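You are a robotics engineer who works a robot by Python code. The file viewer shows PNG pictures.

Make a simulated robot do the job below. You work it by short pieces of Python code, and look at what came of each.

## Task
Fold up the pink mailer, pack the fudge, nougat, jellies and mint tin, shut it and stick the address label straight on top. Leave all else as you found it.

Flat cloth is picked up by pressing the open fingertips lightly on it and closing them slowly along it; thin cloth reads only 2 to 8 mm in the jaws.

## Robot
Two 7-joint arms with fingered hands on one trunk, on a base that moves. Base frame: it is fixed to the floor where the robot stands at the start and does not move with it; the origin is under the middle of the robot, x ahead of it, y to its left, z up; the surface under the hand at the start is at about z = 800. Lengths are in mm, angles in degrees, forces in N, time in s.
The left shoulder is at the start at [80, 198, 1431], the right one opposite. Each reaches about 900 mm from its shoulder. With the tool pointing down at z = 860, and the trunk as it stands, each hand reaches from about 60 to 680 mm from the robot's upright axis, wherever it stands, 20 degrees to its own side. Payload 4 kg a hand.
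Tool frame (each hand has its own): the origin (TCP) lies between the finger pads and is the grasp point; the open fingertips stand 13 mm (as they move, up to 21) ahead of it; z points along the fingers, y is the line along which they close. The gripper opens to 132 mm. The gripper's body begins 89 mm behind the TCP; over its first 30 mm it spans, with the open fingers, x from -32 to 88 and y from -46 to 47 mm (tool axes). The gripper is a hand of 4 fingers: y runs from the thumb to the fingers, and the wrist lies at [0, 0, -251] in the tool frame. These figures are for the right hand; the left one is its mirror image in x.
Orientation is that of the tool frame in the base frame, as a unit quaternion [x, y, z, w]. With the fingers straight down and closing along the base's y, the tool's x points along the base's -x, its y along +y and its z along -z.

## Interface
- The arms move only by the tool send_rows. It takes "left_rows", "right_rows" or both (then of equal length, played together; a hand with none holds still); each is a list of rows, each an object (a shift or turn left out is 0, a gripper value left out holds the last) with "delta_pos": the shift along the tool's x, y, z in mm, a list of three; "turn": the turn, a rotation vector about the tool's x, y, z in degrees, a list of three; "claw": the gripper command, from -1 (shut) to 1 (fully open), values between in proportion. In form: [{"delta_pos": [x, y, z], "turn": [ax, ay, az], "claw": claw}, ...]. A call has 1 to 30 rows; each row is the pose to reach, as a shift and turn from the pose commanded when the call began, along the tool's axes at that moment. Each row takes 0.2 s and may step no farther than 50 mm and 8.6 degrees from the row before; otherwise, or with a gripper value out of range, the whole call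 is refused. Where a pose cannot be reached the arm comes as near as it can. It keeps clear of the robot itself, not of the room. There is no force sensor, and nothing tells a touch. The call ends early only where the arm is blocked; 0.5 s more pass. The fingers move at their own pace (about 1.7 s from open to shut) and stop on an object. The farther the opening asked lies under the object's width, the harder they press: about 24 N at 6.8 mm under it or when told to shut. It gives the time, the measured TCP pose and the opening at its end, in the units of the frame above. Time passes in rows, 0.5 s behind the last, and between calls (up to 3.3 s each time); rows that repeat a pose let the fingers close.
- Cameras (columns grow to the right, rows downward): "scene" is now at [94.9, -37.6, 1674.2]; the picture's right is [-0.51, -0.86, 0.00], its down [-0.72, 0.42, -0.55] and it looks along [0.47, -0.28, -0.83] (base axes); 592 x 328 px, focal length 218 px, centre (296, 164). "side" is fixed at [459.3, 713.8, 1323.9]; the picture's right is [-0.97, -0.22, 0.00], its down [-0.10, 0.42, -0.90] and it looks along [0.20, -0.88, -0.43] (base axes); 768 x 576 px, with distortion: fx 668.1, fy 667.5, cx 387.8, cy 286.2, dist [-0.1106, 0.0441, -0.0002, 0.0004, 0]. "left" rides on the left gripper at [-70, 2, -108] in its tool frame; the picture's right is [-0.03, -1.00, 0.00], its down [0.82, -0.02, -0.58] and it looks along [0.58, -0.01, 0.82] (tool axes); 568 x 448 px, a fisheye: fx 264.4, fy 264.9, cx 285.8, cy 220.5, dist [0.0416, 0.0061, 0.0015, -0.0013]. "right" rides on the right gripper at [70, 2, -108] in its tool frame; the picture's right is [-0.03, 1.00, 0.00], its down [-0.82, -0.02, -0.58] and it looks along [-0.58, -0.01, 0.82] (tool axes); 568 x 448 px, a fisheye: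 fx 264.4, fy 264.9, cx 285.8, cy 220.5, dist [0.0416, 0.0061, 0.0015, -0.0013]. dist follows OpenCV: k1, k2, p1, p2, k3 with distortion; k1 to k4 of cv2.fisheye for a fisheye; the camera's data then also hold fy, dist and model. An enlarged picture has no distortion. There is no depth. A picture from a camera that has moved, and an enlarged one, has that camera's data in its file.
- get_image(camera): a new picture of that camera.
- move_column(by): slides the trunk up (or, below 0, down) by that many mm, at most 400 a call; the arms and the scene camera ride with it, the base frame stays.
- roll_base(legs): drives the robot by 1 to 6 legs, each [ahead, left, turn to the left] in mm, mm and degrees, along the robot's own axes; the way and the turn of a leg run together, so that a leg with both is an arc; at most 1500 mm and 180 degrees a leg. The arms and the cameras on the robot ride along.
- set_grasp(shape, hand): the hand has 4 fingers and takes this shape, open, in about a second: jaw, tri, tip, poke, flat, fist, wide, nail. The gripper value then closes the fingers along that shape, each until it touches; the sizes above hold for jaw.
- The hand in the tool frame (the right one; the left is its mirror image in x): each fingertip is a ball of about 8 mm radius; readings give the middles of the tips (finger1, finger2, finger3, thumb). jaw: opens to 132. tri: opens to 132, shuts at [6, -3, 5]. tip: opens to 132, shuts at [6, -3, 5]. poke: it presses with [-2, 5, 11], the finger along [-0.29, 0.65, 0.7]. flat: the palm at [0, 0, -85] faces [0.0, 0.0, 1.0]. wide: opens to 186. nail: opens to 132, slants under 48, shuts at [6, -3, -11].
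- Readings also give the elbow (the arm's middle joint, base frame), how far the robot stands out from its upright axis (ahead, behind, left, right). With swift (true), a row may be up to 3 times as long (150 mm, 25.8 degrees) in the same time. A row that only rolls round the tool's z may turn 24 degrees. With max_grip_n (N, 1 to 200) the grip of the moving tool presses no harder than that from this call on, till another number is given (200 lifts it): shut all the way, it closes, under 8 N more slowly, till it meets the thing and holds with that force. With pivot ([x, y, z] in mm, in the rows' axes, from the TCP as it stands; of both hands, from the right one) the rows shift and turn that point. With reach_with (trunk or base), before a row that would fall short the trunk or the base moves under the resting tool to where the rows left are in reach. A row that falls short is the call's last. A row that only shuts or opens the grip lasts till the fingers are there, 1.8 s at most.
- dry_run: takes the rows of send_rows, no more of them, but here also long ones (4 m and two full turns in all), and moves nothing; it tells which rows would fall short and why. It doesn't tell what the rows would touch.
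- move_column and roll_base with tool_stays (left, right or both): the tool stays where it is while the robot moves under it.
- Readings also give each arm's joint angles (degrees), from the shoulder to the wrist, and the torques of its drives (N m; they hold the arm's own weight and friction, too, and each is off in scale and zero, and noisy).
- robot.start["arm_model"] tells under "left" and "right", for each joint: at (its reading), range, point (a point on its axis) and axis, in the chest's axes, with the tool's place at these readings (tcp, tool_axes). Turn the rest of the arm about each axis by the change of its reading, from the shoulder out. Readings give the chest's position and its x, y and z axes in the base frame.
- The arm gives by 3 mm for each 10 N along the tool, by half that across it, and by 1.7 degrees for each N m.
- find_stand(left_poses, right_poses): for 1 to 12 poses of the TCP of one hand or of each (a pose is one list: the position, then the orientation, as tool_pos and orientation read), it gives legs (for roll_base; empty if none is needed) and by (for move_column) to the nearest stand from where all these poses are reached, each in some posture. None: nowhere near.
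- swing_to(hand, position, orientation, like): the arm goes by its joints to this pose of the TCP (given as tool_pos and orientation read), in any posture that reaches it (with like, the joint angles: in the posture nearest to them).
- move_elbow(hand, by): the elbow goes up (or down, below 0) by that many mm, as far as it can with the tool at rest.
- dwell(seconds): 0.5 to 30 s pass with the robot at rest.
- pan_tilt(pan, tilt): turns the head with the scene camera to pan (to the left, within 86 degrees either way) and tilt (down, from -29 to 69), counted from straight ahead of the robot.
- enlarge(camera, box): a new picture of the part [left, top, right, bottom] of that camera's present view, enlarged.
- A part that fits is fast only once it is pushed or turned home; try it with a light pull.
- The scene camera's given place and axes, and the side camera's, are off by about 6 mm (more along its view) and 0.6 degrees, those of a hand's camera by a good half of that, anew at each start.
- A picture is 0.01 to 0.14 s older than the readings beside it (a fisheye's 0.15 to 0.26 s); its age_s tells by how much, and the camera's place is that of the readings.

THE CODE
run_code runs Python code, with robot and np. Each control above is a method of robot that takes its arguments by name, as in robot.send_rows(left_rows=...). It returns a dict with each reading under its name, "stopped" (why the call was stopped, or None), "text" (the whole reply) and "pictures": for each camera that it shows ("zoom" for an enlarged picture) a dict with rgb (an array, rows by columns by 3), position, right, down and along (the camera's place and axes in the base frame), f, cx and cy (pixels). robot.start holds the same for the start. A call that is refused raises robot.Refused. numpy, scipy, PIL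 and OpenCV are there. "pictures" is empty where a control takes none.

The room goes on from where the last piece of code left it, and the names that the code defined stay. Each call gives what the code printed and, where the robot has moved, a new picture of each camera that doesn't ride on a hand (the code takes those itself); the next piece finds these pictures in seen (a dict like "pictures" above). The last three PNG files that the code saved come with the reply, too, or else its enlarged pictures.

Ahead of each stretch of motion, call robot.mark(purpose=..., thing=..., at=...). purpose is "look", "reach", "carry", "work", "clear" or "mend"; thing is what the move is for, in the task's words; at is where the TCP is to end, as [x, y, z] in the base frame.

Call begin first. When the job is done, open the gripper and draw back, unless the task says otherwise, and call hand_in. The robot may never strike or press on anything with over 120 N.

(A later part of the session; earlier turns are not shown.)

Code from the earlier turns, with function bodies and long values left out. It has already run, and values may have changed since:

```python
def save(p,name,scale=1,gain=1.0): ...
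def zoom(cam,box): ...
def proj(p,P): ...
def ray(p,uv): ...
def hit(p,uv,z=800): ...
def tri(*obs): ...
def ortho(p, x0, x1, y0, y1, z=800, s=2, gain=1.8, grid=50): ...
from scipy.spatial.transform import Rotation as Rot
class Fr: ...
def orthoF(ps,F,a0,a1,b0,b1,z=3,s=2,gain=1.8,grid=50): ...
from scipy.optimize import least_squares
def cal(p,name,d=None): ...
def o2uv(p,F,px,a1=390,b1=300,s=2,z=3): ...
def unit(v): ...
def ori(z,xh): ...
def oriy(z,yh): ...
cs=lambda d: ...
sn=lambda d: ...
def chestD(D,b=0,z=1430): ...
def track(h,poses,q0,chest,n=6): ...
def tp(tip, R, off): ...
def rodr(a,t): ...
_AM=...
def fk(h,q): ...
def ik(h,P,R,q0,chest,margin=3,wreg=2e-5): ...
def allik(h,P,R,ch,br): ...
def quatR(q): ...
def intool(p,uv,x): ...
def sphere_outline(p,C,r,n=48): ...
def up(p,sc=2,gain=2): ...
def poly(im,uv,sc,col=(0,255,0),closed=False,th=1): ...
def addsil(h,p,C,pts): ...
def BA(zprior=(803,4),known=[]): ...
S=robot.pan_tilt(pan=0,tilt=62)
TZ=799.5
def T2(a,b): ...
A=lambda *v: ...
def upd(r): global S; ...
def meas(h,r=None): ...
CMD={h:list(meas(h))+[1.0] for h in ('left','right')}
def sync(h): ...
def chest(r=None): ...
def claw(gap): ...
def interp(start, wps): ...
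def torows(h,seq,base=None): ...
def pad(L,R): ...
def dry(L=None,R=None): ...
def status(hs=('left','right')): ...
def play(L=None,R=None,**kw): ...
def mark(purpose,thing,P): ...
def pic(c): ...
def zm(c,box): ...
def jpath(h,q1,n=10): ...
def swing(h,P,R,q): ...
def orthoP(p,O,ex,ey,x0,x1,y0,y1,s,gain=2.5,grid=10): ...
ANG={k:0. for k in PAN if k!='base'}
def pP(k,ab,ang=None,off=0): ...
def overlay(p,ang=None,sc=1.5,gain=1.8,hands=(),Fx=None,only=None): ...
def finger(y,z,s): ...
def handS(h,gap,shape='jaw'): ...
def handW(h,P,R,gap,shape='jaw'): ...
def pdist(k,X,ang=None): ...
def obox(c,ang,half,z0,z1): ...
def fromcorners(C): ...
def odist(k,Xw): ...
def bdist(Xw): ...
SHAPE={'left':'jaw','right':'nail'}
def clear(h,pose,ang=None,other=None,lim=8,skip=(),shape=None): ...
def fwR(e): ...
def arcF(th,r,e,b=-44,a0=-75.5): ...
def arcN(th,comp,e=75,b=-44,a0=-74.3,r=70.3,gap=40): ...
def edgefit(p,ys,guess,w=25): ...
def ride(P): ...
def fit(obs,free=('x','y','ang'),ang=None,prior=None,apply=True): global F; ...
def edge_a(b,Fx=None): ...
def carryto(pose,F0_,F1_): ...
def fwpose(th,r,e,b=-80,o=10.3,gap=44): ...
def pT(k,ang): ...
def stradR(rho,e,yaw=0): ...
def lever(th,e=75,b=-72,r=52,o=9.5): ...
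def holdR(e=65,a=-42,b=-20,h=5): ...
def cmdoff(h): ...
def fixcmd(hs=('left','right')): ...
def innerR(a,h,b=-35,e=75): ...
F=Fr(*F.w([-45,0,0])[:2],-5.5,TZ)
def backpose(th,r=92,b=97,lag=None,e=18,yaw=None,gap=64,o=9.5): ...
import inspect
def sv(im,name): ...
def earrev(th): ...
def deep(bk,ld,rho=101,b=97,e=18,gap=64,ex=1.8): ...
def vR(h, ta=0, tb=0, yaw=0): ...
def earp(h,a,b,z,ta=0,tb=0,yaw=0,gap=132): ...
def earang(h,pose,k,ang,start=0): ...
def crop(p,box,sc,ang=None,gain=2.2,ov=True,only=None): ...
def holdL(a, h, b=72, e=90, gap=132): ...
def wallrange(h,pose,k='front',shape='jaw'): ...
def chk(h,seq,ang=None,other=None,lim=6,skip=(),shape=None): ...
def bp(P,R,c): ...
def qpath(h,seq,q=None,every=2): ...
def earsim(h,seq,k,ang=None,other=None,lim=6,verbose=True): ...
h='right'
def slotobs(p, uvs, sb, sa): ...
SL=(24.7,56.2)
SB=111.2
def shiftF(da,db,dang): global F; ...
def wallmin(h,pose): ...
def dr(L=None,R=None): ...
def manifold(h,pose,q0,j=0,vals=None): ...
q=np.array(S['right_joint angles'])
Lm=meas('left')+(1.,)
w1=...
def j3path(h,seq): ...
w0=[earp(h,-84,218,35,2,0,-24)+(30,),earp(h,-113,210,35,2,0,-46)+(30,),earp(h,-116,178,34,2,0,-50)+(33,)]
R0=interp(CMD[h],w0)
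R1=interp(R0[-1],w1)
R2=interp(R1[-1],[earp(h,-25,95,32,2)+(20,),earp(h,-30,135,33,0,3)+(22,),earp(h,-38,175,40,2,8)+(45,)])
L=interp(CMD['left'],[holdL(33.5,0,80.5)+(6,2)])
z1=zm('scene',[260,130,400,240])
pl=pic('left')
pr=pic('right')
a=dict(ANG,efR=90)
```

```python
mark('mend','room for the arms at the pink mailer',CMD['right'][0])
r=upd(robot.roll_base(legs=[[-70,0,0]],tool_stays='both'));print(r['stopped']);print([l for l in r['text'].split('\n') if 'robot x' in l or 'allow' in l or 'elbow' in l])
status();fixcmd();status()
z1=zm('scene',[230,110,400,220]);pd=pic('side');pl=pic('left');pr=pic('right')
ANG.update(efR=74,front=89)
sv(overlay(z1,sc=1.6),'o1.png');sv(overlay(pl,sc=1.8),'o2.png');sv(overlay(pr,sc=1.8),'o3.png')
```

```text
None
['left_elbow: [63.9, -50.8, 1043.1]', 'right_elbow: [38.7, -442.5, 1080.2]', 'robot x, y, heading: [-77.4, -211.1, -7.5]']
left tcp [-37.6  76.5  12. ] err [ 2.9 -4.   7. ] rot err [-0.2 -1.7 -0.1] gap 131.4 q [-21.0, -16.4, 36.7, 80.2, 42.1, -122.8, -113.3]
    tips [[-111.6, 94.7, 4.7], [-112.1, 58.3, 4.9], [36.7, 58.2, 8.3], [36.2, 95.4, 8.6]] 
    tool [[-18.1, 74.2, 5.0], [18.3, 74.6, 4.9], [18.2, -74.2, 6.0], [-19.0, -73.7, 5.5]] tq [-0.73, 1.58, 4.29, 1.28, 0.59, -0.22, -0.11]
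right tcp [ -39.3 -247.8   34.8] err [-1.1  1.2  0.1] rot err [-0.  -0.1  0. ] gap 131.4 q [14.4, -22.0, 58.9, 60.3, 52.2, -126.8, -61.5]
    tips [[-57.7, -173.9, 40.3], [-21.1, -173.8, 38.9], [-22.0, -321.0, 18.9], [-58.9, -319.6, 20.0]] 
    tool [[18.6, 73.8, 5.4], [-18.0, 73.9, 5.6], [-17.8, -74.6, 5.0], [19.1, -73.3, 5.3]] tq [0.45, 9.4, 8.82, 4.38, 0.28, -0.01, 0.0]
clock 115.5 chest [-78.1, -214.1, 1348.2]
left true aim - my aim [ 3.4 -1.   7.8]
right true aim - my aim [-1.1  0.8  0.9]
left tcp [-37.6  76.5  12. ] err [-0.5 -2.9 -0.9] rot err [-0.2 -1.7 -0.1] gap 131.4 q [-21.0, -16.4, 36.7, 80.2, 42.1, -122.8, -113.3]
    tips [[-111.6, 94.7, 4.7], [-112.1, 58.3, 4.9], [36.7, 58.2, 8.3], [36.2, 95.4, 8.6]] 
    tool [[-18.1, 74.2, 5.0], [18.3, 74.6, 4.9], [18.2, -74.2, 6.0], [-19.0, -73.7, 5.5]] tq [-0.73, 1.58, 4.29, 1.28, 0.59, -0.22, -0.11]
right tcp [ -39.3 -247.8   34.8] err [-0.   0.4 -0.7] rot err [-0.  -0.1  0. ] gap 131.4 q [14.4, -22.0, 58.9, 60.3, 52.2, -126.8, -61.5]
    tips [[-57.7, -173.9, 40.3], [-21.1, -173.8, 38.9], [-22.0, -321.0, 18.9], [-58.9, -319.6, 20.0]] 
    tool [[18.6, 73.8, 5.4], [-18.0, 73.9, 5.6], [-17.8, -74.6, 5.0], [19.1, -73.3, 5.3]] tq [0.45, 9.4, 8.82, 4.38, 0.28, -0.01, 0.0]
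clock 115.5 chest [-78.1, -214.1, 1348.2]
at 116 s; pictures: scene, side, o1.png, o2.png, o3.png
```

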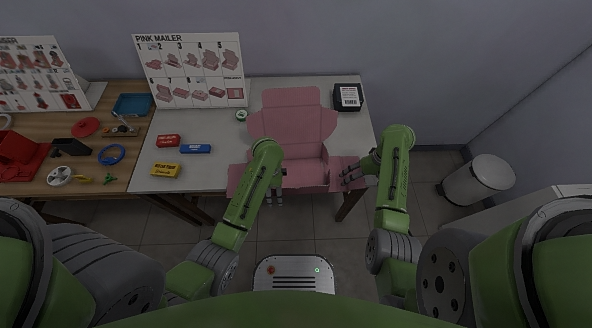

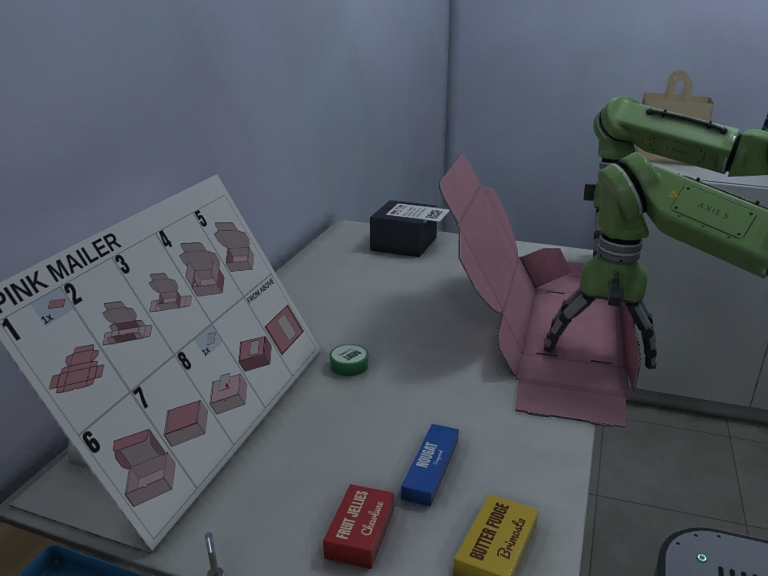

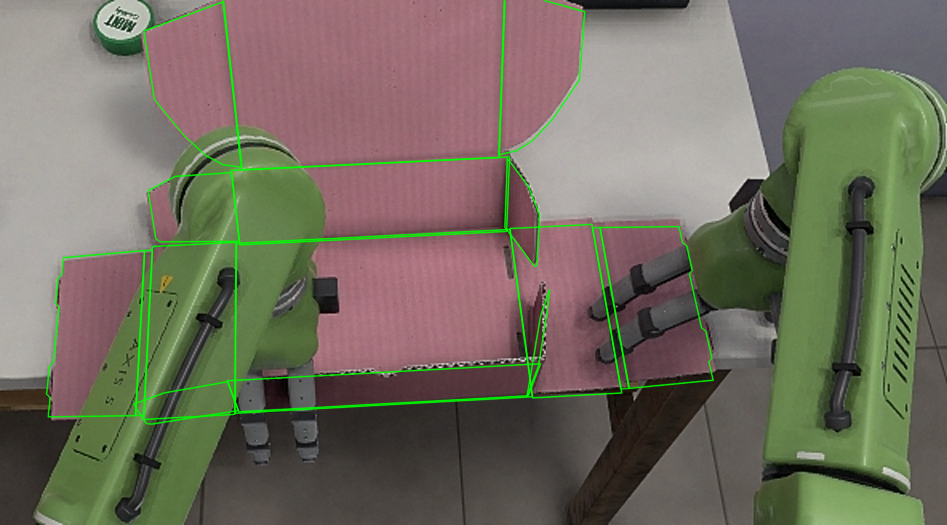

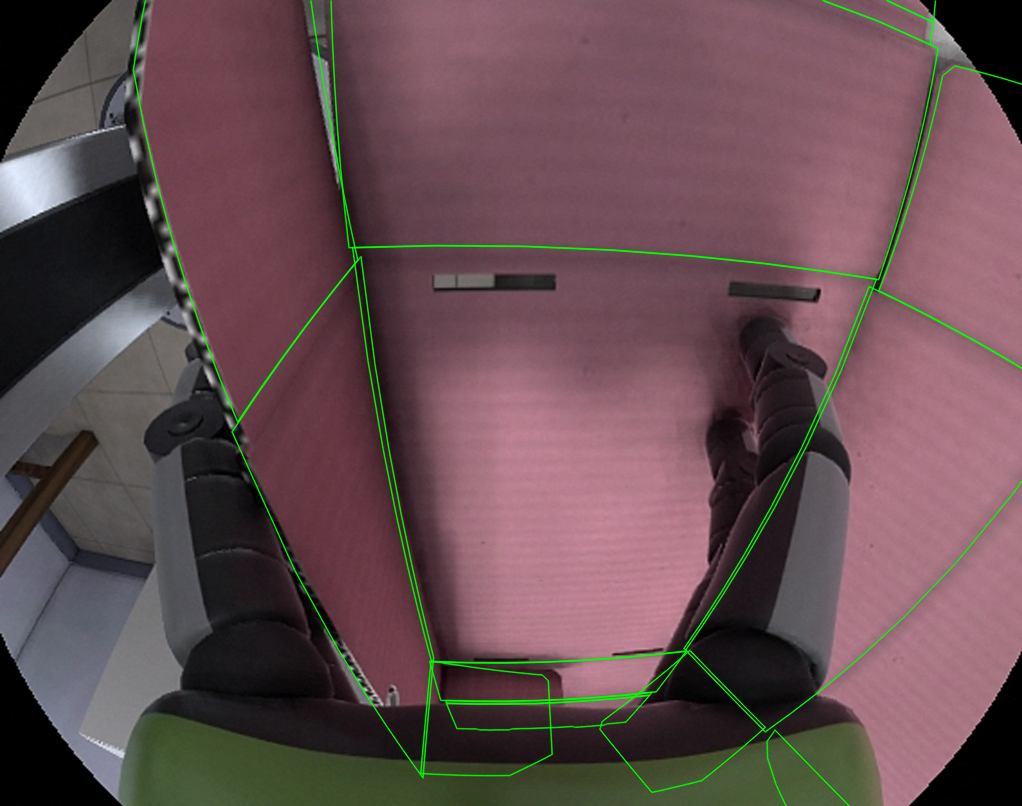

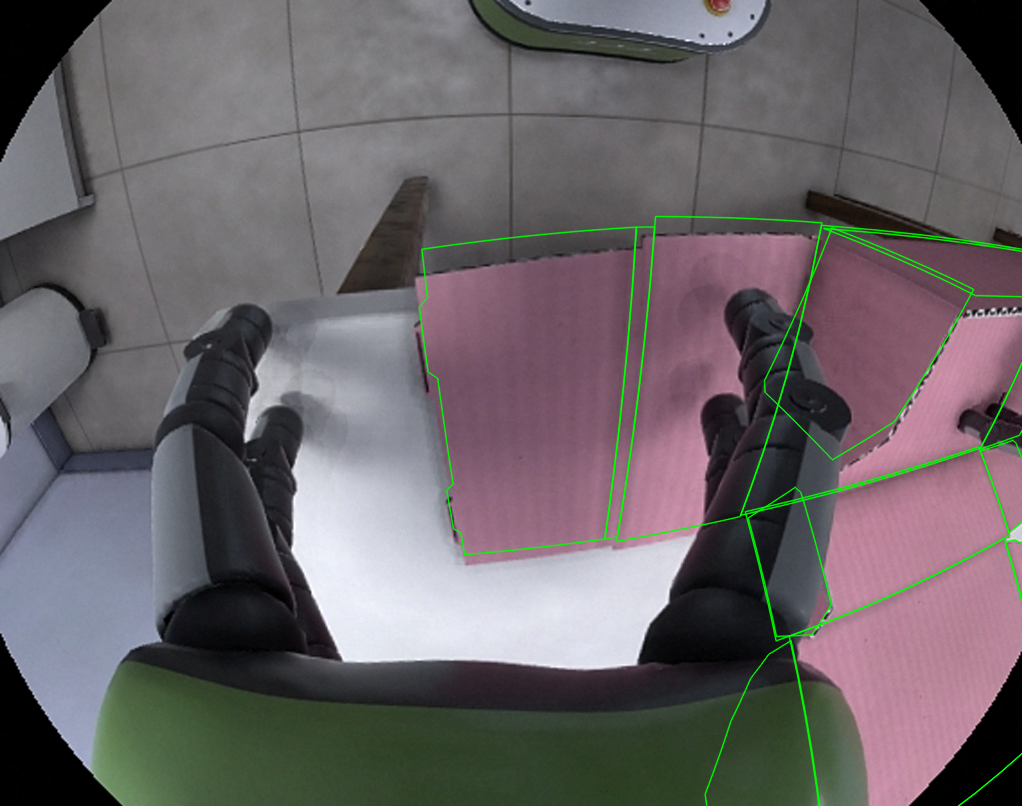

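```python
sync('left');sync('right');fixcmd()
k=1.8
obs=[(pr,A(415,278)/k,'inR',(-71,-264.5)),(pr,A(465,564)/k,'inR',(71,-264.5)),(pr,A(614,549)/k,'outR',(77.5,-189.5)),(pr,A(648,236)/k,'outR',(-77.5,-189.5)),
 (pl,A(433,282)/k,'base',(-SL[1],SB)),(pl,A(555,282)/k,'base',(-SL[0],SB)),(pl,A(729,289)/k,'base',(SL[0],SB)),(pl,A(820,296)/k,'base',(SL[1],SB)),
 (z1,A(62,261)/1.6,'inL',(71,264.5)),(z1,A(47,417)/1.6,'inL',(-71,264.5)),(z1,A(680,220)/1.6,'inR',(71,-264.5)),
 (pr,A(964,316)/k,'front',(-146,-115)),(z1,A(583,10)/1.6,'flR',(269,-168.5)),(z1,A(144,36)/1.6,'flL',(269,168.5))]
fit(obs,free=('x','y','ang','front','back'))
print([round(edge_a(b),1) for b in (264,0,-190,-264)])
print(F.l(hit(pr,A(400,310)/k,TZ)),F.l(hit(pr,A(290,318)/k,TZ)))
status()
```

```text
left true aim - my aim [0.4 2.9 0.9]
right true aim - my aim [ 0.  -0.4  0.7]
{'x': 375.3, 'y': -281.2, 'ang': -3.3, 'front': 90.7, 'back': 61.0} resid mm [2.1 0.3 0.5 1.1 0.6 0.7 1.  0.7 1.9 4.3 2.  1.1 0.9 2.6]
[np.float64(-33.5), np.float64(-45.0), np.float64(-53.4), np.float64(-56.6)]
[ -57.68483914 -271.6705267     0.        ] [ -60.3939227  -309.33615218    0.        ]
left tcp [-38.7  78.8  12. ] err [-0.4 -2.9 -0.9] rot err [0. 0. 0.] gap 131.4 q [-21.0, -16.4, 36.7, 80.2, 42.1, -122.8, -113.3]
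    tips [[-112.4, 98.2, 4.7], [-113.4, 61.8, 4.9], [35.3, 59.2, 8.3], [35.5, 96.4, 8.6]] 
    tool [[-18.1, 74.2, 5.0], [18.3, 74.6, 4.9], [18.2, -74.2, 6.0], [-19.0, -73.7, 5.5]] tq [-0.73, 1.58, 4.29, 1.28, 0.59, -0.22, -0.11]
right tcp [ -45.9 -245.4   34.8] err [-0.   0.4 -0.7] rot err [0. 0. 0.] gap 131.4 q [14.4, -22.0, 58.9, 60.3, 52.2, -126.8, -61.5]
    tips [[-63.1, -171.3, 40.3], [-26.5, -171.8, 38.9], [-29.9, -318.9, 18.9], [-66.7, -317.0, 20.0]] 
    tool [[18.6, 73.8, 5.4], [-18.0, 73.9, 5.6], [-17.8, -74.6, 5.0], [19.1, -73.3, 5.3]] tq [0.45, 9.4, 8.82, 4.38, 0.28, -0.01, 0.0]
clock 115.5 chest [-78.1, -214.1, 1348.2]
at 116 s; pictures: scene, side
```

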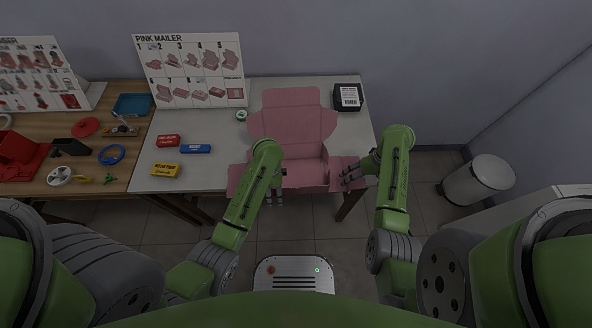

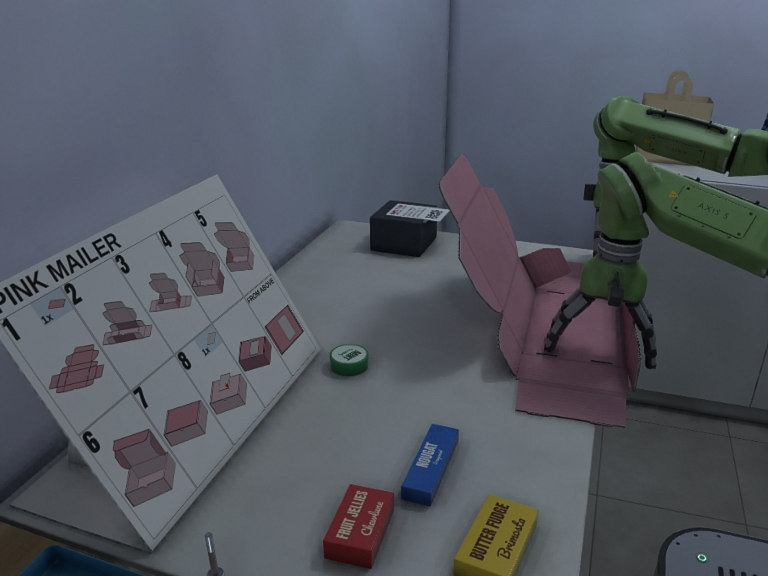

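```python
from scipy.optimize import minimize
def sidepts(t):
    # t: outer, rim, inner crease angles; coords (u=|b|,h), hinge axes
    w=np.cumsum(t);d=np.c_[cs(w),sn(w)];P0=A(118,1.5);P1=P0+71.5*d[0];P2=P1+6.5*d[1];P3=P2+68.5*d[2];return np.array([P0,P1,P2,P3]),w
def segd(X,a,b):
    e=b-a;t=np.clip((X-a)@e/(e@e),0,1);return np.linalg.norm(X-a-t[:,None]*e,axis=1)
def sideR(h,tb,ta=0): return vR(h,ta,tb,0)
def sp(h,a,u,z,tb,gap,ta=0,pair='A'):
    s=1 if h=='left' else -1
    return tp([a,s*u,z],vR(h,ta,tb,0),[0,(gap/2+8)*(1 if pair=='A' else -1),5])+(claw(gap),)
def sidesim(h,seq,t0=(0,0,0),tp0=(0,0,0),verbose=True,omax=90,ang=None,other=None):
    s=1 if h=='left' else -1;t=np.array(t0,float);pl_=np.array(tp0,float);res=[];S_='L' if s>0 else 'R'
    prev=None
    for i,p in enumerate(seq):
        sub=[p] if prev is None else interp(prev,[tuple(p[:3])+(3,2)])
        for pp in sub:
            X,r,nm=handW(h,pp[0],pp[1],(pp[2]+1)*66,'jaw');m=np.abs(X[:,0])<74
            Y=np.c_[s*X[m,1],X[m,2]];rr=r[m]+1.5;nn=np.array(nm)[m]
            def con(t):
                P,w=sidepts(t);return np.r_[segd(Y,P[0],P[1])-rr,segd(Y,P[2],P[3])-rr]
            def en(t):
                e=np.abs(t-pl_);return (0.16*t**2+0.68*np.where(e<35,.5*e**2,35*e-612.5)).sum()/100
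            if len(Y):
                act=con(t)<25
                for it in range(3):
                    lo=np.maximum(t-6,-3);hi=np.minimum(t+9,[omax,180,180])
                    o=minimize(en,t,method='SLSQP',bounds=list(zip(lo,hi)),constraints=[{'type':'ineq','fun':lambda t:con(t)[act]}] if act.any() else [])
                    t=o.x
            pl_=np.clip(pl_,t-35,t+35)
        prev=p;P,w=sidepts(t);res.append(t.copy())
        if verbose:
            c=con(t) if len(Y) else np.array([9]);n=len(Y);txt=[]
            for j in np.where(c<0.6)[0]:
                txt.append((nn[j%n],'out' if j<n else 'in',round(float(np.linalg.norm(Y[j%n]-P[0 if j<n else 2]))),round(float(c[j]),1)))
            a=dict(ang or ANG,**{'out'+S_:t[0],'rim'+S_:t[1],'in'+S_:t[2]})
            cl=clear(h,p,a,other=other,lim=5,skip=('out'+S_,'rim'+S_,'in'+S_,'table'),shape='jaw')
            Xw=F.w(X);ov=Xw[:,0]+r>358.5+0.1009*Xw[:,1];dt=np.hypot(np.maximum(358.5+0.1009*Xw[:,1]-Xw[:,0],0),np.maximum(X[:,2],0))-r
            Bt=F.l(p[0]+p[1]@A(0,-((p[2]+1)*33+8),5))
            print(i,t.round(),'world',w[2].round(),sorted(set(txt)),cl,'table',dt.min().round(1),'B',Bt.round())
    return res,pl_
F0=F
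# frame after the planned turn about the left pads
piv=F.w(A(35.4,78,0));dang=-4.0
o=piv+Rot.from_euler('z',dang,degrees=True).apply(F.o-piv);F1=Fr(o[0],o[1],F.ang+dang,TZ);F=F1
print([round(edge_a(b),1) for b in (264,0,-190,-264)])
def onin(t,rho,o=9.5):
    P,w=sidepts(t);d=A(cs(w[2]),sn(w[2]));return P[2]+rho*d+o*A(d[1],-d[0])
for t in ((0,0,0),(20,7,7),(35,12,12),(50,15,15),(70,19,19),(90,25,25),(90,35,35),(90,45,45),(90,60,60),(90,75,75),(90,90,90)): print(t,onin(t,45).round())
h='right'
key=[(-78,284,-8,28,132),(-78,262,-14,28,132),(-78,250,5,32,125),(-78,232,42,38,105),(-74,212,70,44,80),(-45,185,95,47,70),(-15,150,112,48,70),(0,115,118,48,70),(0,92,112,46,72),(0,76,102,42,72),(0,68,88,36,66)]
seq=[sp(h,*k_) for k_ in key];seq=[seq[0]]+interp(seq[0],[s_+(20,) for s_ in seq[1:]])
res,pl_=sidesim(h,seq)
F=F0
```

```text
[np.float64(-46.4), np.float64(-39.5), np.float64(-34.6), np.float64(-32.7)]
(0, 0, 0) [241.  -8.]
(20, 7, 7) [234.  46.]
(35, 12, 12) [212.  81.]
(50, 15, 15) [184. 105.]
(70, 19, 19) [138. 121.]
(90, 25, 25) [ 87. 115.]
(90, 35, 35) [ 75. 103.]
(90, 45, 45) [68. 87.]
(90, 60, 60) [69. 62.]
(90, 75, 75) [81. 40.]
(90, 90, 90) [102.  28.]
0 [0. 0. 0.] world 0.0 [] {} table 19.8 B [ -78. -415.  -77.]
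1 [0. 0. 0.] world 0.0 [] {} table 19.5 B [ -78. -404.  -80.]
2 [1. 0. 0.] world 2.0 [(np.str_('+d'), 'in', 76, 0.0)] {} table 19.2 B [ -78. -393.  -83.]
3 [5. 3. 2.] world 10.0 [(np.str_('+d'), 'in', 75, 0.0)] {} table 19.1 B [ -78. -381.  -77.]
4 [8. 5. 4.] world 17.0 [(np.str_('+m'), 'in', 77, 0.0)] {} table 19.6 B [ -78. -370.  -70.]
5 [13.  7.  6.] world 26.0 [(np.str_('+m'), 'in', 73, -0.0)] {} table 20.8 B [ -78. -355.  -58.]
6 [16.  9.  8.] world 33.0 [(np.str_('+m'), 'in', 72, 0.0)] {} table 20.5 B [ -78. -341.  -45.]
7 [20. 11. 10.] world 41.0 [(np.str_('+m'), 'in', 71, 0.0)] {} table 20.1 B [ -78. -327.  -32.]
8 [23. 13. 12.] world 47.0 [(np.str_('+m'), 'in', 70, 0.0)] {} table 18.5 B [ -77. -312.  -21.]
9 [26. 14. 13.] world 54.0 [(np.str_('+m'), 'in', 70, 0.0)] {} table 17.5 B [ -75. -296.   -9.]
10 [30. 16. 14.] world 60.0 [(np.str_('+d'), 'in', 47, 0.2), (np.str_('+m'), 'in', 70, 0.0), (np.str_('+tip'), 'in', 39, -0.0)] {} table 16.1 B [ -74. -281.    3.]
11 [38. 14. 12.] world 64.0 [(np.str_('+tip'), 'in', 37, 0.0)] {} table 10.9 B [ -64. -269.   13.]
12 [43. 15. 13.] world 71.0 [(np.str_('+tip'), 'in', 37, 0.0)] {} table 14.8 B [ -55. -256.   22.]
13 [48. 16. 14.] world 78.0 [(np.str_('+tip'), 'in', 38, -0.0)] {} table 24.1 B [ -45. -244.   32.]
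14 [55. 17. 14.] world 86.0 [(np.str_('+tip'), 'in', 37, 0.0)] {} table 29.4 B [ -35. -232.   37.]
15 [61. 18. 15.] world 94.0 [(np.str_('+tip'), 'in', 37, 0.0)] {} table 34.8 B [ -25. -220.   43.]
16 [65. 19. 17.] world 101.0 [(np.str_('+tip'), 'in', 39, 0.0)] {} table 40.1 B [ -15. -208.   48.]
17 [73. 21. 18.] world 112.0 [(np.str_('+tip'), 'in', 39, 0.0)] {} table 43.1 B [  -8. -190.   51.]
18 [79. 24. 21.] world 124.0 [(np.str_('+tip'), 'in', 43, 0.0)] {} table 46.1 B [  -0. -173.   54.]
19 [85. 24. 21.] world 130.0 [(np.str_('+tip'), 'in', 40, 0.0)] {} table 43.4 B [   0. -163.   51.]
20 [90. 26. 23.] world 139.0 [(np.str_('+tip'), 'in', 40, -0.0)] {} table 40.7 B [   0. -153.   49.]
21 [90. 38. 32.] world 160.0 [(np.str_('+tip'), 'in', 45, 0.0)] {'efR': (-0.1, '-tip'), 'ebR': (2.1, '-tip')} table 35.1 B [  -0. -141.   43.]
22 [80. 54. 44.] world 178.0 [(np.str_('+tip'), 'in', 59, 0.0), (np.str_('-tip'), 'out', 42, 0.0)] {'efR': (-6.9, '-tip'), 'ebR': (-4.8, '-tip')} table 31.8 B [   0. -134.   40.]
at 116 s; pictures: none, as the robot has not moved
```

```python
F=F0
dang=-3.3
o=piv+Rot.from_euler('z',dang,degrees=True).apply(F0.o-piv);F1=Fr(o[0],o[1],F0.ang+dang,TZ)
mark('reach','right side panel of the pink mailer',earp('right',-12,174,4,0,-3)[0])
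r=upd(robot.set_grasp(shape='jaw',hand='right'));SHAPE['right']='jaw';fixcmd()
Ra=interp(CMD['right'],[earp('right',-14,174,19,0,-3)+(30,2),earp('right',-12,174,4,0,-3)+(8,)])
La=interp(CMD['left'],[holdL(34.5,6,78.5,88)+(10,len(Ra))])
F=F1
Rb=interp(Ra[-1],[earp('right',-13,174,4,0,-3)+(8,2)])
Lb=interp(La[-1],[holdL(34.5,6,78.5,88)+(10,len(Rb))])
Lc=interp(Lb[-1],[holdL(33,15,78.5,87)+(12,),holdL(10,15,78.5,84)+(14,),holdL(9.5,1,78.5,84)+(8,)])
Rc=[Rb[-1]]*len(Lc)
Rd=interp(Rc[-1],[earp('right',-16,180,30,0,2)+(28,),earp('right',-60,250,42,0,18)+(45,)])
Ld=[Lc[-1]]*len(Rd)
print(wallmin('left',holdL(12,9,78.5,82)),len(La+Lb+Lc+Ld));chk('right',Rd,skip=('table',))
print(dr(La+Lb+Lc+Ld,Ra+Rb+Rc+Rd))
mark('work','pink mailer',Rb[-1][0])
play(La+Lb+Lc+Ld,Ra+Rb+Rc+Rd);status()
z1=zm('scene',[215,110,400,215]);pd=pic('side');pl=pic('left');pr=pic('right')
ANG.update(front=70)
sv(overlay(z1,sc=1.6),'o1.png');sv(overlay(pl,sc=1.8),'o2.png');sv(overlay(pr,sc=1.8),'o3.png')
```

```text
left true aim - my aim [-0.2 -0.2 -0.4]
right true aim - my aim [0. 0. 0.]
(np.float64(65.5), '+p') 15
every row is in reach
NOTE ["left joints allow a turn about the tool's z of: [50.0, -290.0]", "right joints allow a turn about the tool's z of: [260.0, -110.0]"]
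left tcp [-62.3  78.2   3.2] err [ 2.3 -0.3  5. ] rot err [ 0.1 -1.8  0.5] gap 131.6 q [-24.5, -24.0, 34.5, 89.0, 33.7, -113.1, -117.3]
    tips [[-134.5, 96.3, -13.2], [-134.6, 59.8, -12.2], [13.2, 60.1, 8.7], [11.8, 96.9, 8.1]] 
    tool [[-18.6, 73.6, 6.5], [17.9, 73.9, 5.4], [18.7, -75.4, 4.7], [-18.1, -74.2, 5.2]] tq [-1.12, 2.13, 6.61, 2.41, 0.57, 0.29, -0.15]
right tcp [ -60.8 -322.6   25.6] err [-0.8 -0.7  1.7] rot err [ 0.5 -0.1 -0.1] gap 131.3 q [33.4, -19.6, 57.6, 55.6, 62.7, -130.3, -74.7]
    tips [[-79.3, -250.9, 43.8], [-43.5, -250.5, 44.4], [-43.1, -391.8, -2.7], [-79.6, -391.0, -3.5]] 
    tool [[18.6, 73.8, 5.4], [-17.2, 74.4, 5.0], [-17.8, -74.6, 5.0], [18.7, -74.1, 5.9]] tq [-0.1, 10.13, 9.01, 4.46, 0.45, 0.03, 0.06]
clock 119.9 chest [-78.8, -215.2, 1349.0]
at 120 s; pictures: scene, side, o1.png, o2.png, o3.png
```

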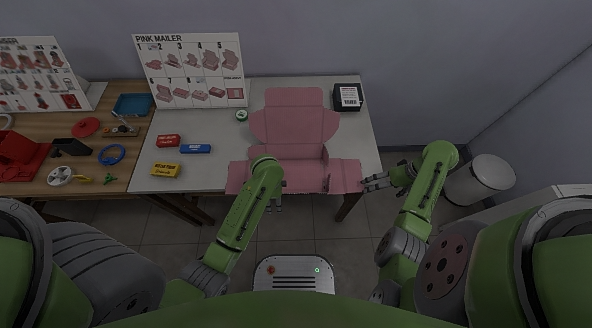

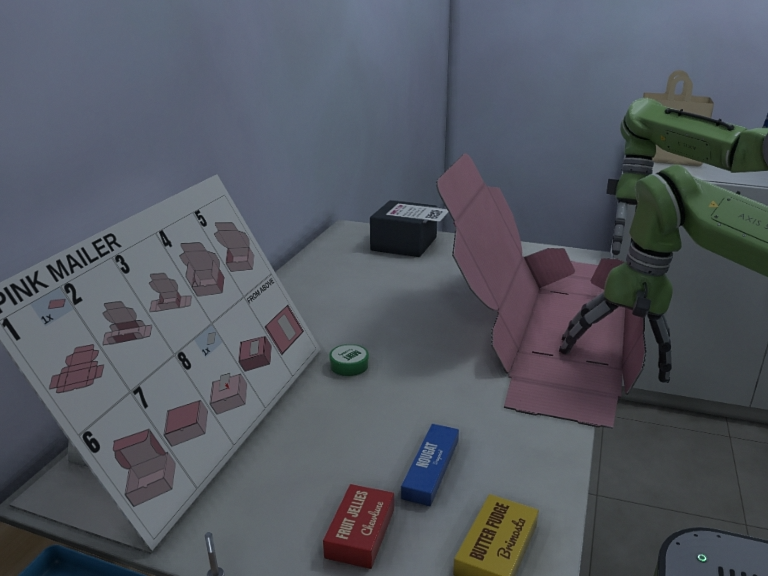

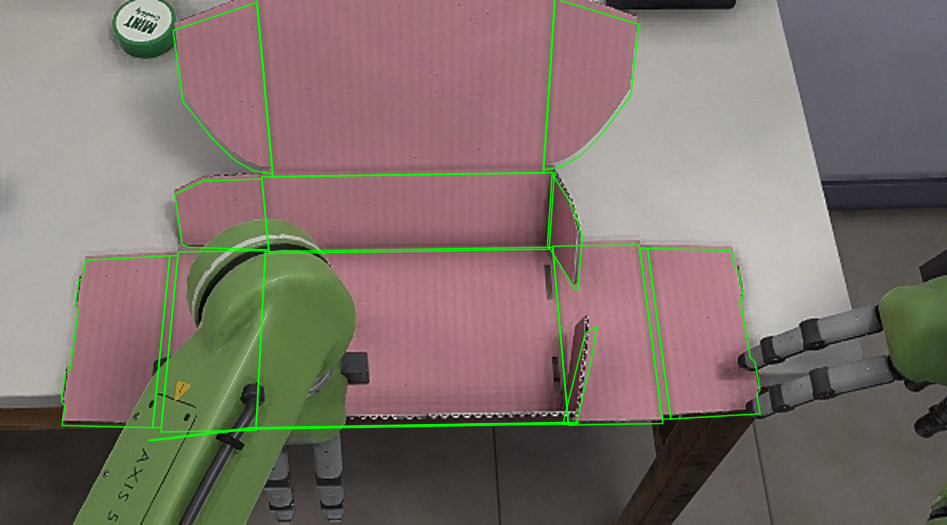

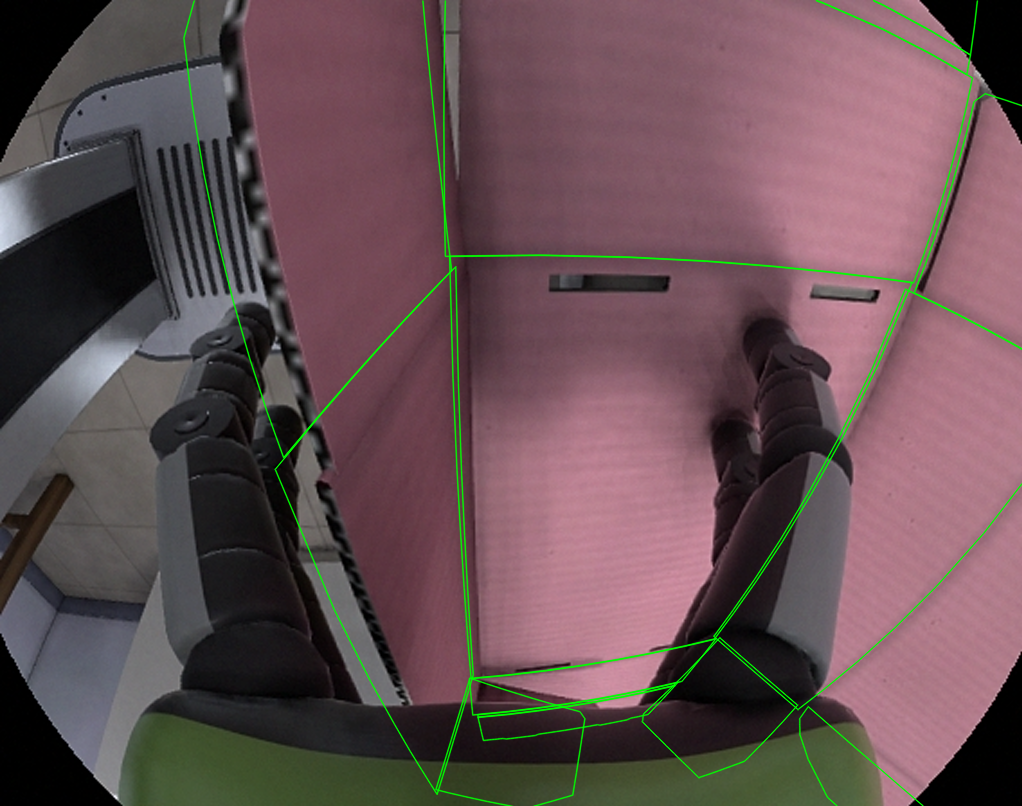

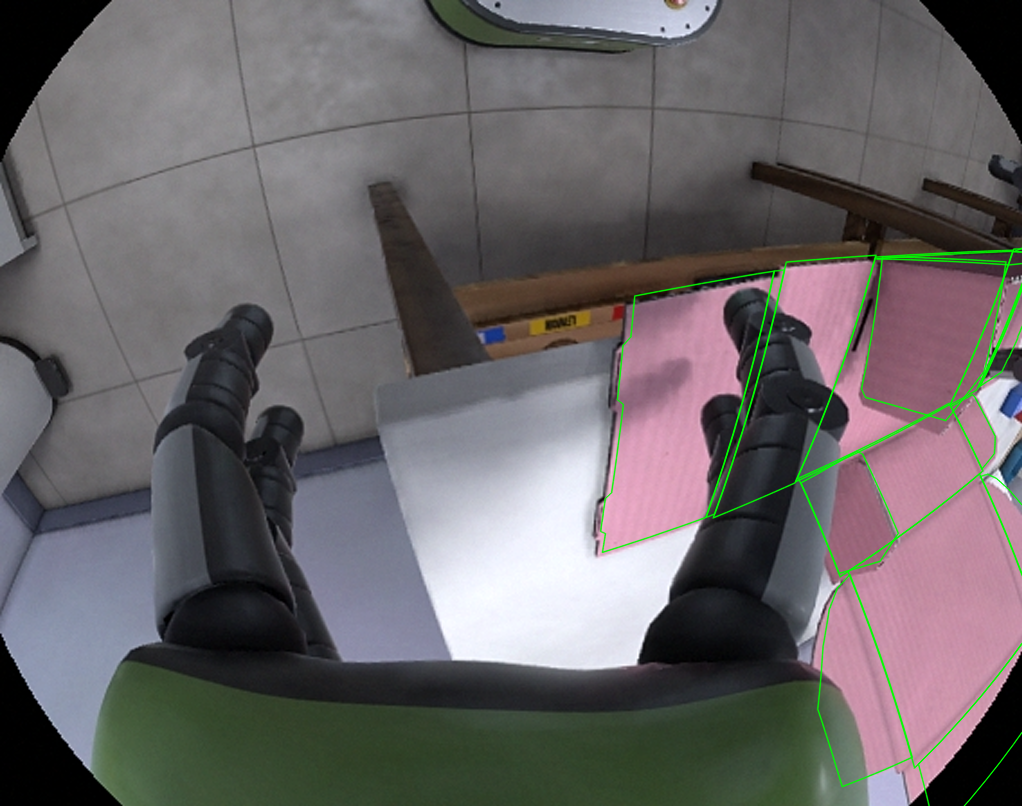

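```python
k=1.8;ANG.update(front=76)
obs=[(pr,A(628,298)/k,'inR',(-71,-264.5)),(pr,A(598,555)/k,'inR',(71,-264.5)),
 (pl,A(550,283)/k,'base',(-SL[1],SB)),(pl,A(669,283)/k,'base',(-SL[0],SB)),(pl,A(811,290)/k,'base',(SL[0],SB)),(pl,A(879,296)/k,'base',(SL[1],SB)),
 (z1,A(84,256)/1.6,'inL',(71,264.5)),(z1,A(61,424)/1.6,'inL',(-71,264.5)),(z1,A(733,246)/1.6,'inR',(71,-264.5)),(z1,A(641,240)/1.6,'outR',(77.5,-189.5)),
 (pl,A(332,476)/k,'front',(-146.5,115)),(z1,A(639,19)/1.6,'flR',(269,-168.5)),(z1,A(173,27)/1.6,'flL',(269,168.5))]
fit(obs,free=('x','y','ang','front','back'))
print([round(edge_a(b),1) for b in (264,0,-190,-264)])
print('table corner',F.l(hit(pr,A(378,425)/k,TZ)).round(),F.l(hit(pr,A(600,385)/k,TZ)).round())
Lm=meas('left')+(1.,);h='right'
key=[(-76,283,14,24,132),(-76,266,-13,28,132),(-76,250,3,32,125),(-76,232,42,38,105),(-73,212,70,44,84),(-50,185,95,46,78),(-30,150,112,46,78),(-20,115,118,46,78),(-15,94,113,45,78)]
seq=interp(CMD[h],[sp(h,*k_)+(24,) for k_ in key])
res,pl_=sidesim(h,seq,other=Lm);qpath(h,seq);print(dr(None,seq))
```

```text
{'x': 374.3, 'y': -279.3, 'ang': -6.5, 'front': 73.3, 'back': 60.8} resid mm [3.1 2.  0.6 1.  1.  1.5 2.  2.6 1.9 2.  0.3 1.1 0.9]
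[np.float64(-47.4), np.float64(-43.8), np.float64(-41.1), np.float64(-40.1)]
table corner [ -42. -357.    0.] [ -38. -274.    0.]
0 [0. 0. 0.] world 0.0 [] {} table 3.1 B [ -68. -400.  -18.]
1 [0. 0. 0.] world 0.0 [] {} table 6.3 B [ -72. -409.  -32.]
2 [0. 0. 0.] world 0.0 [] {} table 10.7 B [ -76. -418.  -46.]
3 [0. 0. 0.] world 0.0 [(np.str_('+tip'), 'in', 78, 0.5)] {} table 10.1 B [ -76. -407.  -64.]
4 [0. 0. 0.] world 0.0 [] {} table 9.8 B [ -76. -397.  -82.]
5 [4. 2. 2.] world 8.0 [(np.str_('+d'), 'in', 77, 0.0)] {} table 9.7 B [ -76. -383.  -77.]
6 [8. 4. 4.] world 17.0 [(np.str_('+m'), 'in', 76, 0.0)] {} table 10.0 B [ -76. -370.  -72.]
7 [12.  7.  6.] world 25.0 [(np.str_('+m'), 'in', 73, 0.0)] {} table 9.9 B [ -76. -355.  -59.]
8 [16.  9.  8.] world 33.0 [(np.str_('+m'), 'in', 71, 0.0)] {} table 9.8 B [ -76. -341.  -46.]
9 [20. 11. 10.] world 41.0 [(np.str_('+m'), 'in', 71, 0.0)] {} table 9.6 B [ -76. -327.  -32.]
10 [25. 13. 12.] world 50.0 [(np.str_('+m'), 'in', 70, 0.0)] {} table 8.7 B [ -75. -306.  -16.]
11 [31. 15. 13.] world 58.0 [(np.str_('+d'), 'in', 47, 0.2), (np.str_('+m'), 'in', 70, 0.0), (np.str_('+tip'), 'in', 39, -0.0)] {} table 7.2 B [ -73. -284.    1.]
12 [40. 15. 12.] world 67.0 [(np.str_('+tip'), 'in', 37, 0.0)] {} table 6.4 B [ -62. -267.   14.]
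13 [48. 16. 14.] world 78.0 [(np.str_('+tip'), 'in', 38, 0.0)] {} table 19.4 B [ -50. -250.   27.]
14 [58. 17. 15.] world 90.0 [(np.str_('+tip'), 'in', 37, 0.0)] {} table 27.9 B [ -40. -233.   36.]
15 [65. 19. 17.] world 102.0 [(np.str_('+tip'), 'in', 39, 0.0)] {} table 36.4 B [ -30. -215.   44.]
16 [73. 21. 18.] world 112.0 [(np.str_('+tip'), 'in', 39, 0.0)] {} table 39.4 B [ -25. -198.   47.]
17 [79. 24. 21.] world 124.0 [(np.str_('+tip'), 'in', 43, 0.0)] {} table 42.4 B [ -20. -180.   50.]
18 [89. 25. 22.] world 137.0 [(np.str_('+tip'), 'in', 41, 0.0)] {} table 38.5 B [ -15. -160.   47.]
right q min [  17.  -23.   41.   36.   63. -140.  -89.] max [  40.   -6.   70.   53.   93. -122.  -59.] end [  17.  -23.   69.   42.   88. -127.  -59.] worst 0.0
every row is in reach
at 120 s; pictures: scene, side
```

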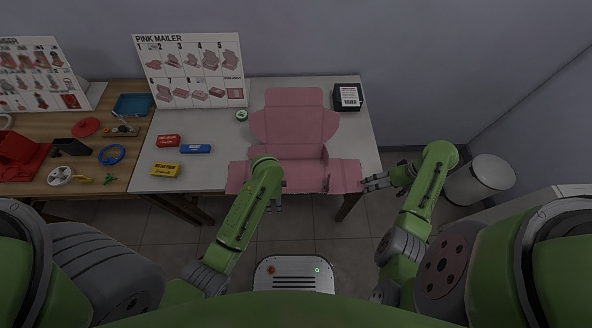

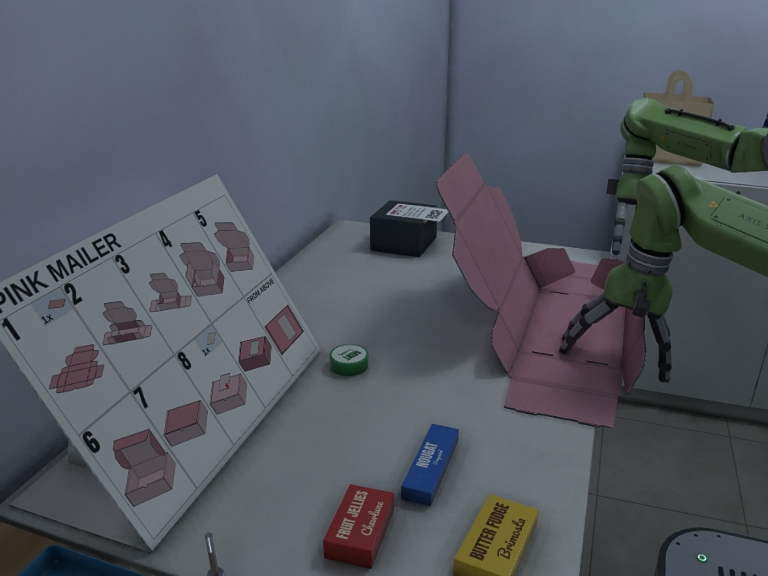

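```python
key=[(-77,289,18,24,132),(-77,270,-14,28,132),(-77,251,2,32,125),(-77,232,42,38,105),(-76,212,70,44,84),(-58,185,95,46,78),(-32,150,112,46,78),(-20,115,118,46,78),(-15,94,113,45,78)]
seq=interp(CMD[h],[sp(h,*k_)+(24,) for k_ in key])
mark('work','right side wall of the pink mailer',seq[-1][0])
play(None,seq);status()
z1=zm('scene',[260,125,400,215]);z2=zm('side',[480,190,680,390]);pl=pic('left');pr=pic('right')
a=dict(ANG,outR=89,rimR=25,inR=22,efR=90,ebR=90)
sv(overlay(z1,a,sc=1.6),'o1.png');sv(overlay(z2,a,sc=1.5),'o2.png');sv(np.hstack([overlay(pl,a,sc=1.3),overlay(pr,a,sc=1.3)]),'o3.png')
```

```text
NOTE ["right joints allow a turn about the tool's z of: [250.0, -130.0]"]
left tcp [-61.9  77.8   3.1] err [ 6.  -0.9  4.9] rot err [ 0.  -1.7  0.2] gap 131.6 q [-24.4, -23.9, 35.0, 89.1, 34.3, -114.0, -117.0]
    tips [[-134.0, 96.1, -13.2], [-134.3, 59.6, -12.2], [13.6, 59.4, 8.6], [11.8, 96.3, 8.4]] 
    tool [[-18.6, 73.6, 6.5], [17.9, 73.9, 5.4], [18.7, -75.4, 4.7], [-18.2, -73.8, 4.7]] tq [-0.83, -0.86, 3.5, 1.69, 0.9, -0.56, -0.2]
right tcp [ -14.9 -131.2   80.2] err [ 0.1 -0.5 -3.1] rot err [0.3 0.  0.6] gap 79.7 q [17.7, -22.4, 69.0, 41.8, 89.4, -128.4, -58.8]
    tips [[-32.8, -94.0, 110.5], [3.2, -93.9, 110.7], [4.1, -160.6, 43.9], [-34.0, -161.3, 43.3]] 
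    tool [[17.5, 47.8, 5.3], [-18.5, 47.8, 5.0], [-18.7, -46.6, 4.5], [19.4, -47.3, 4.7]] tq [-0.19, 10.92, 9.3, 4.34, 1.37, 0.93, 0.34]
clock 124.4 chest [-78.5, -215.3, 1345.4]
at 124 s; pictures: scene, side, o1.png, o2.png, o3.png
```

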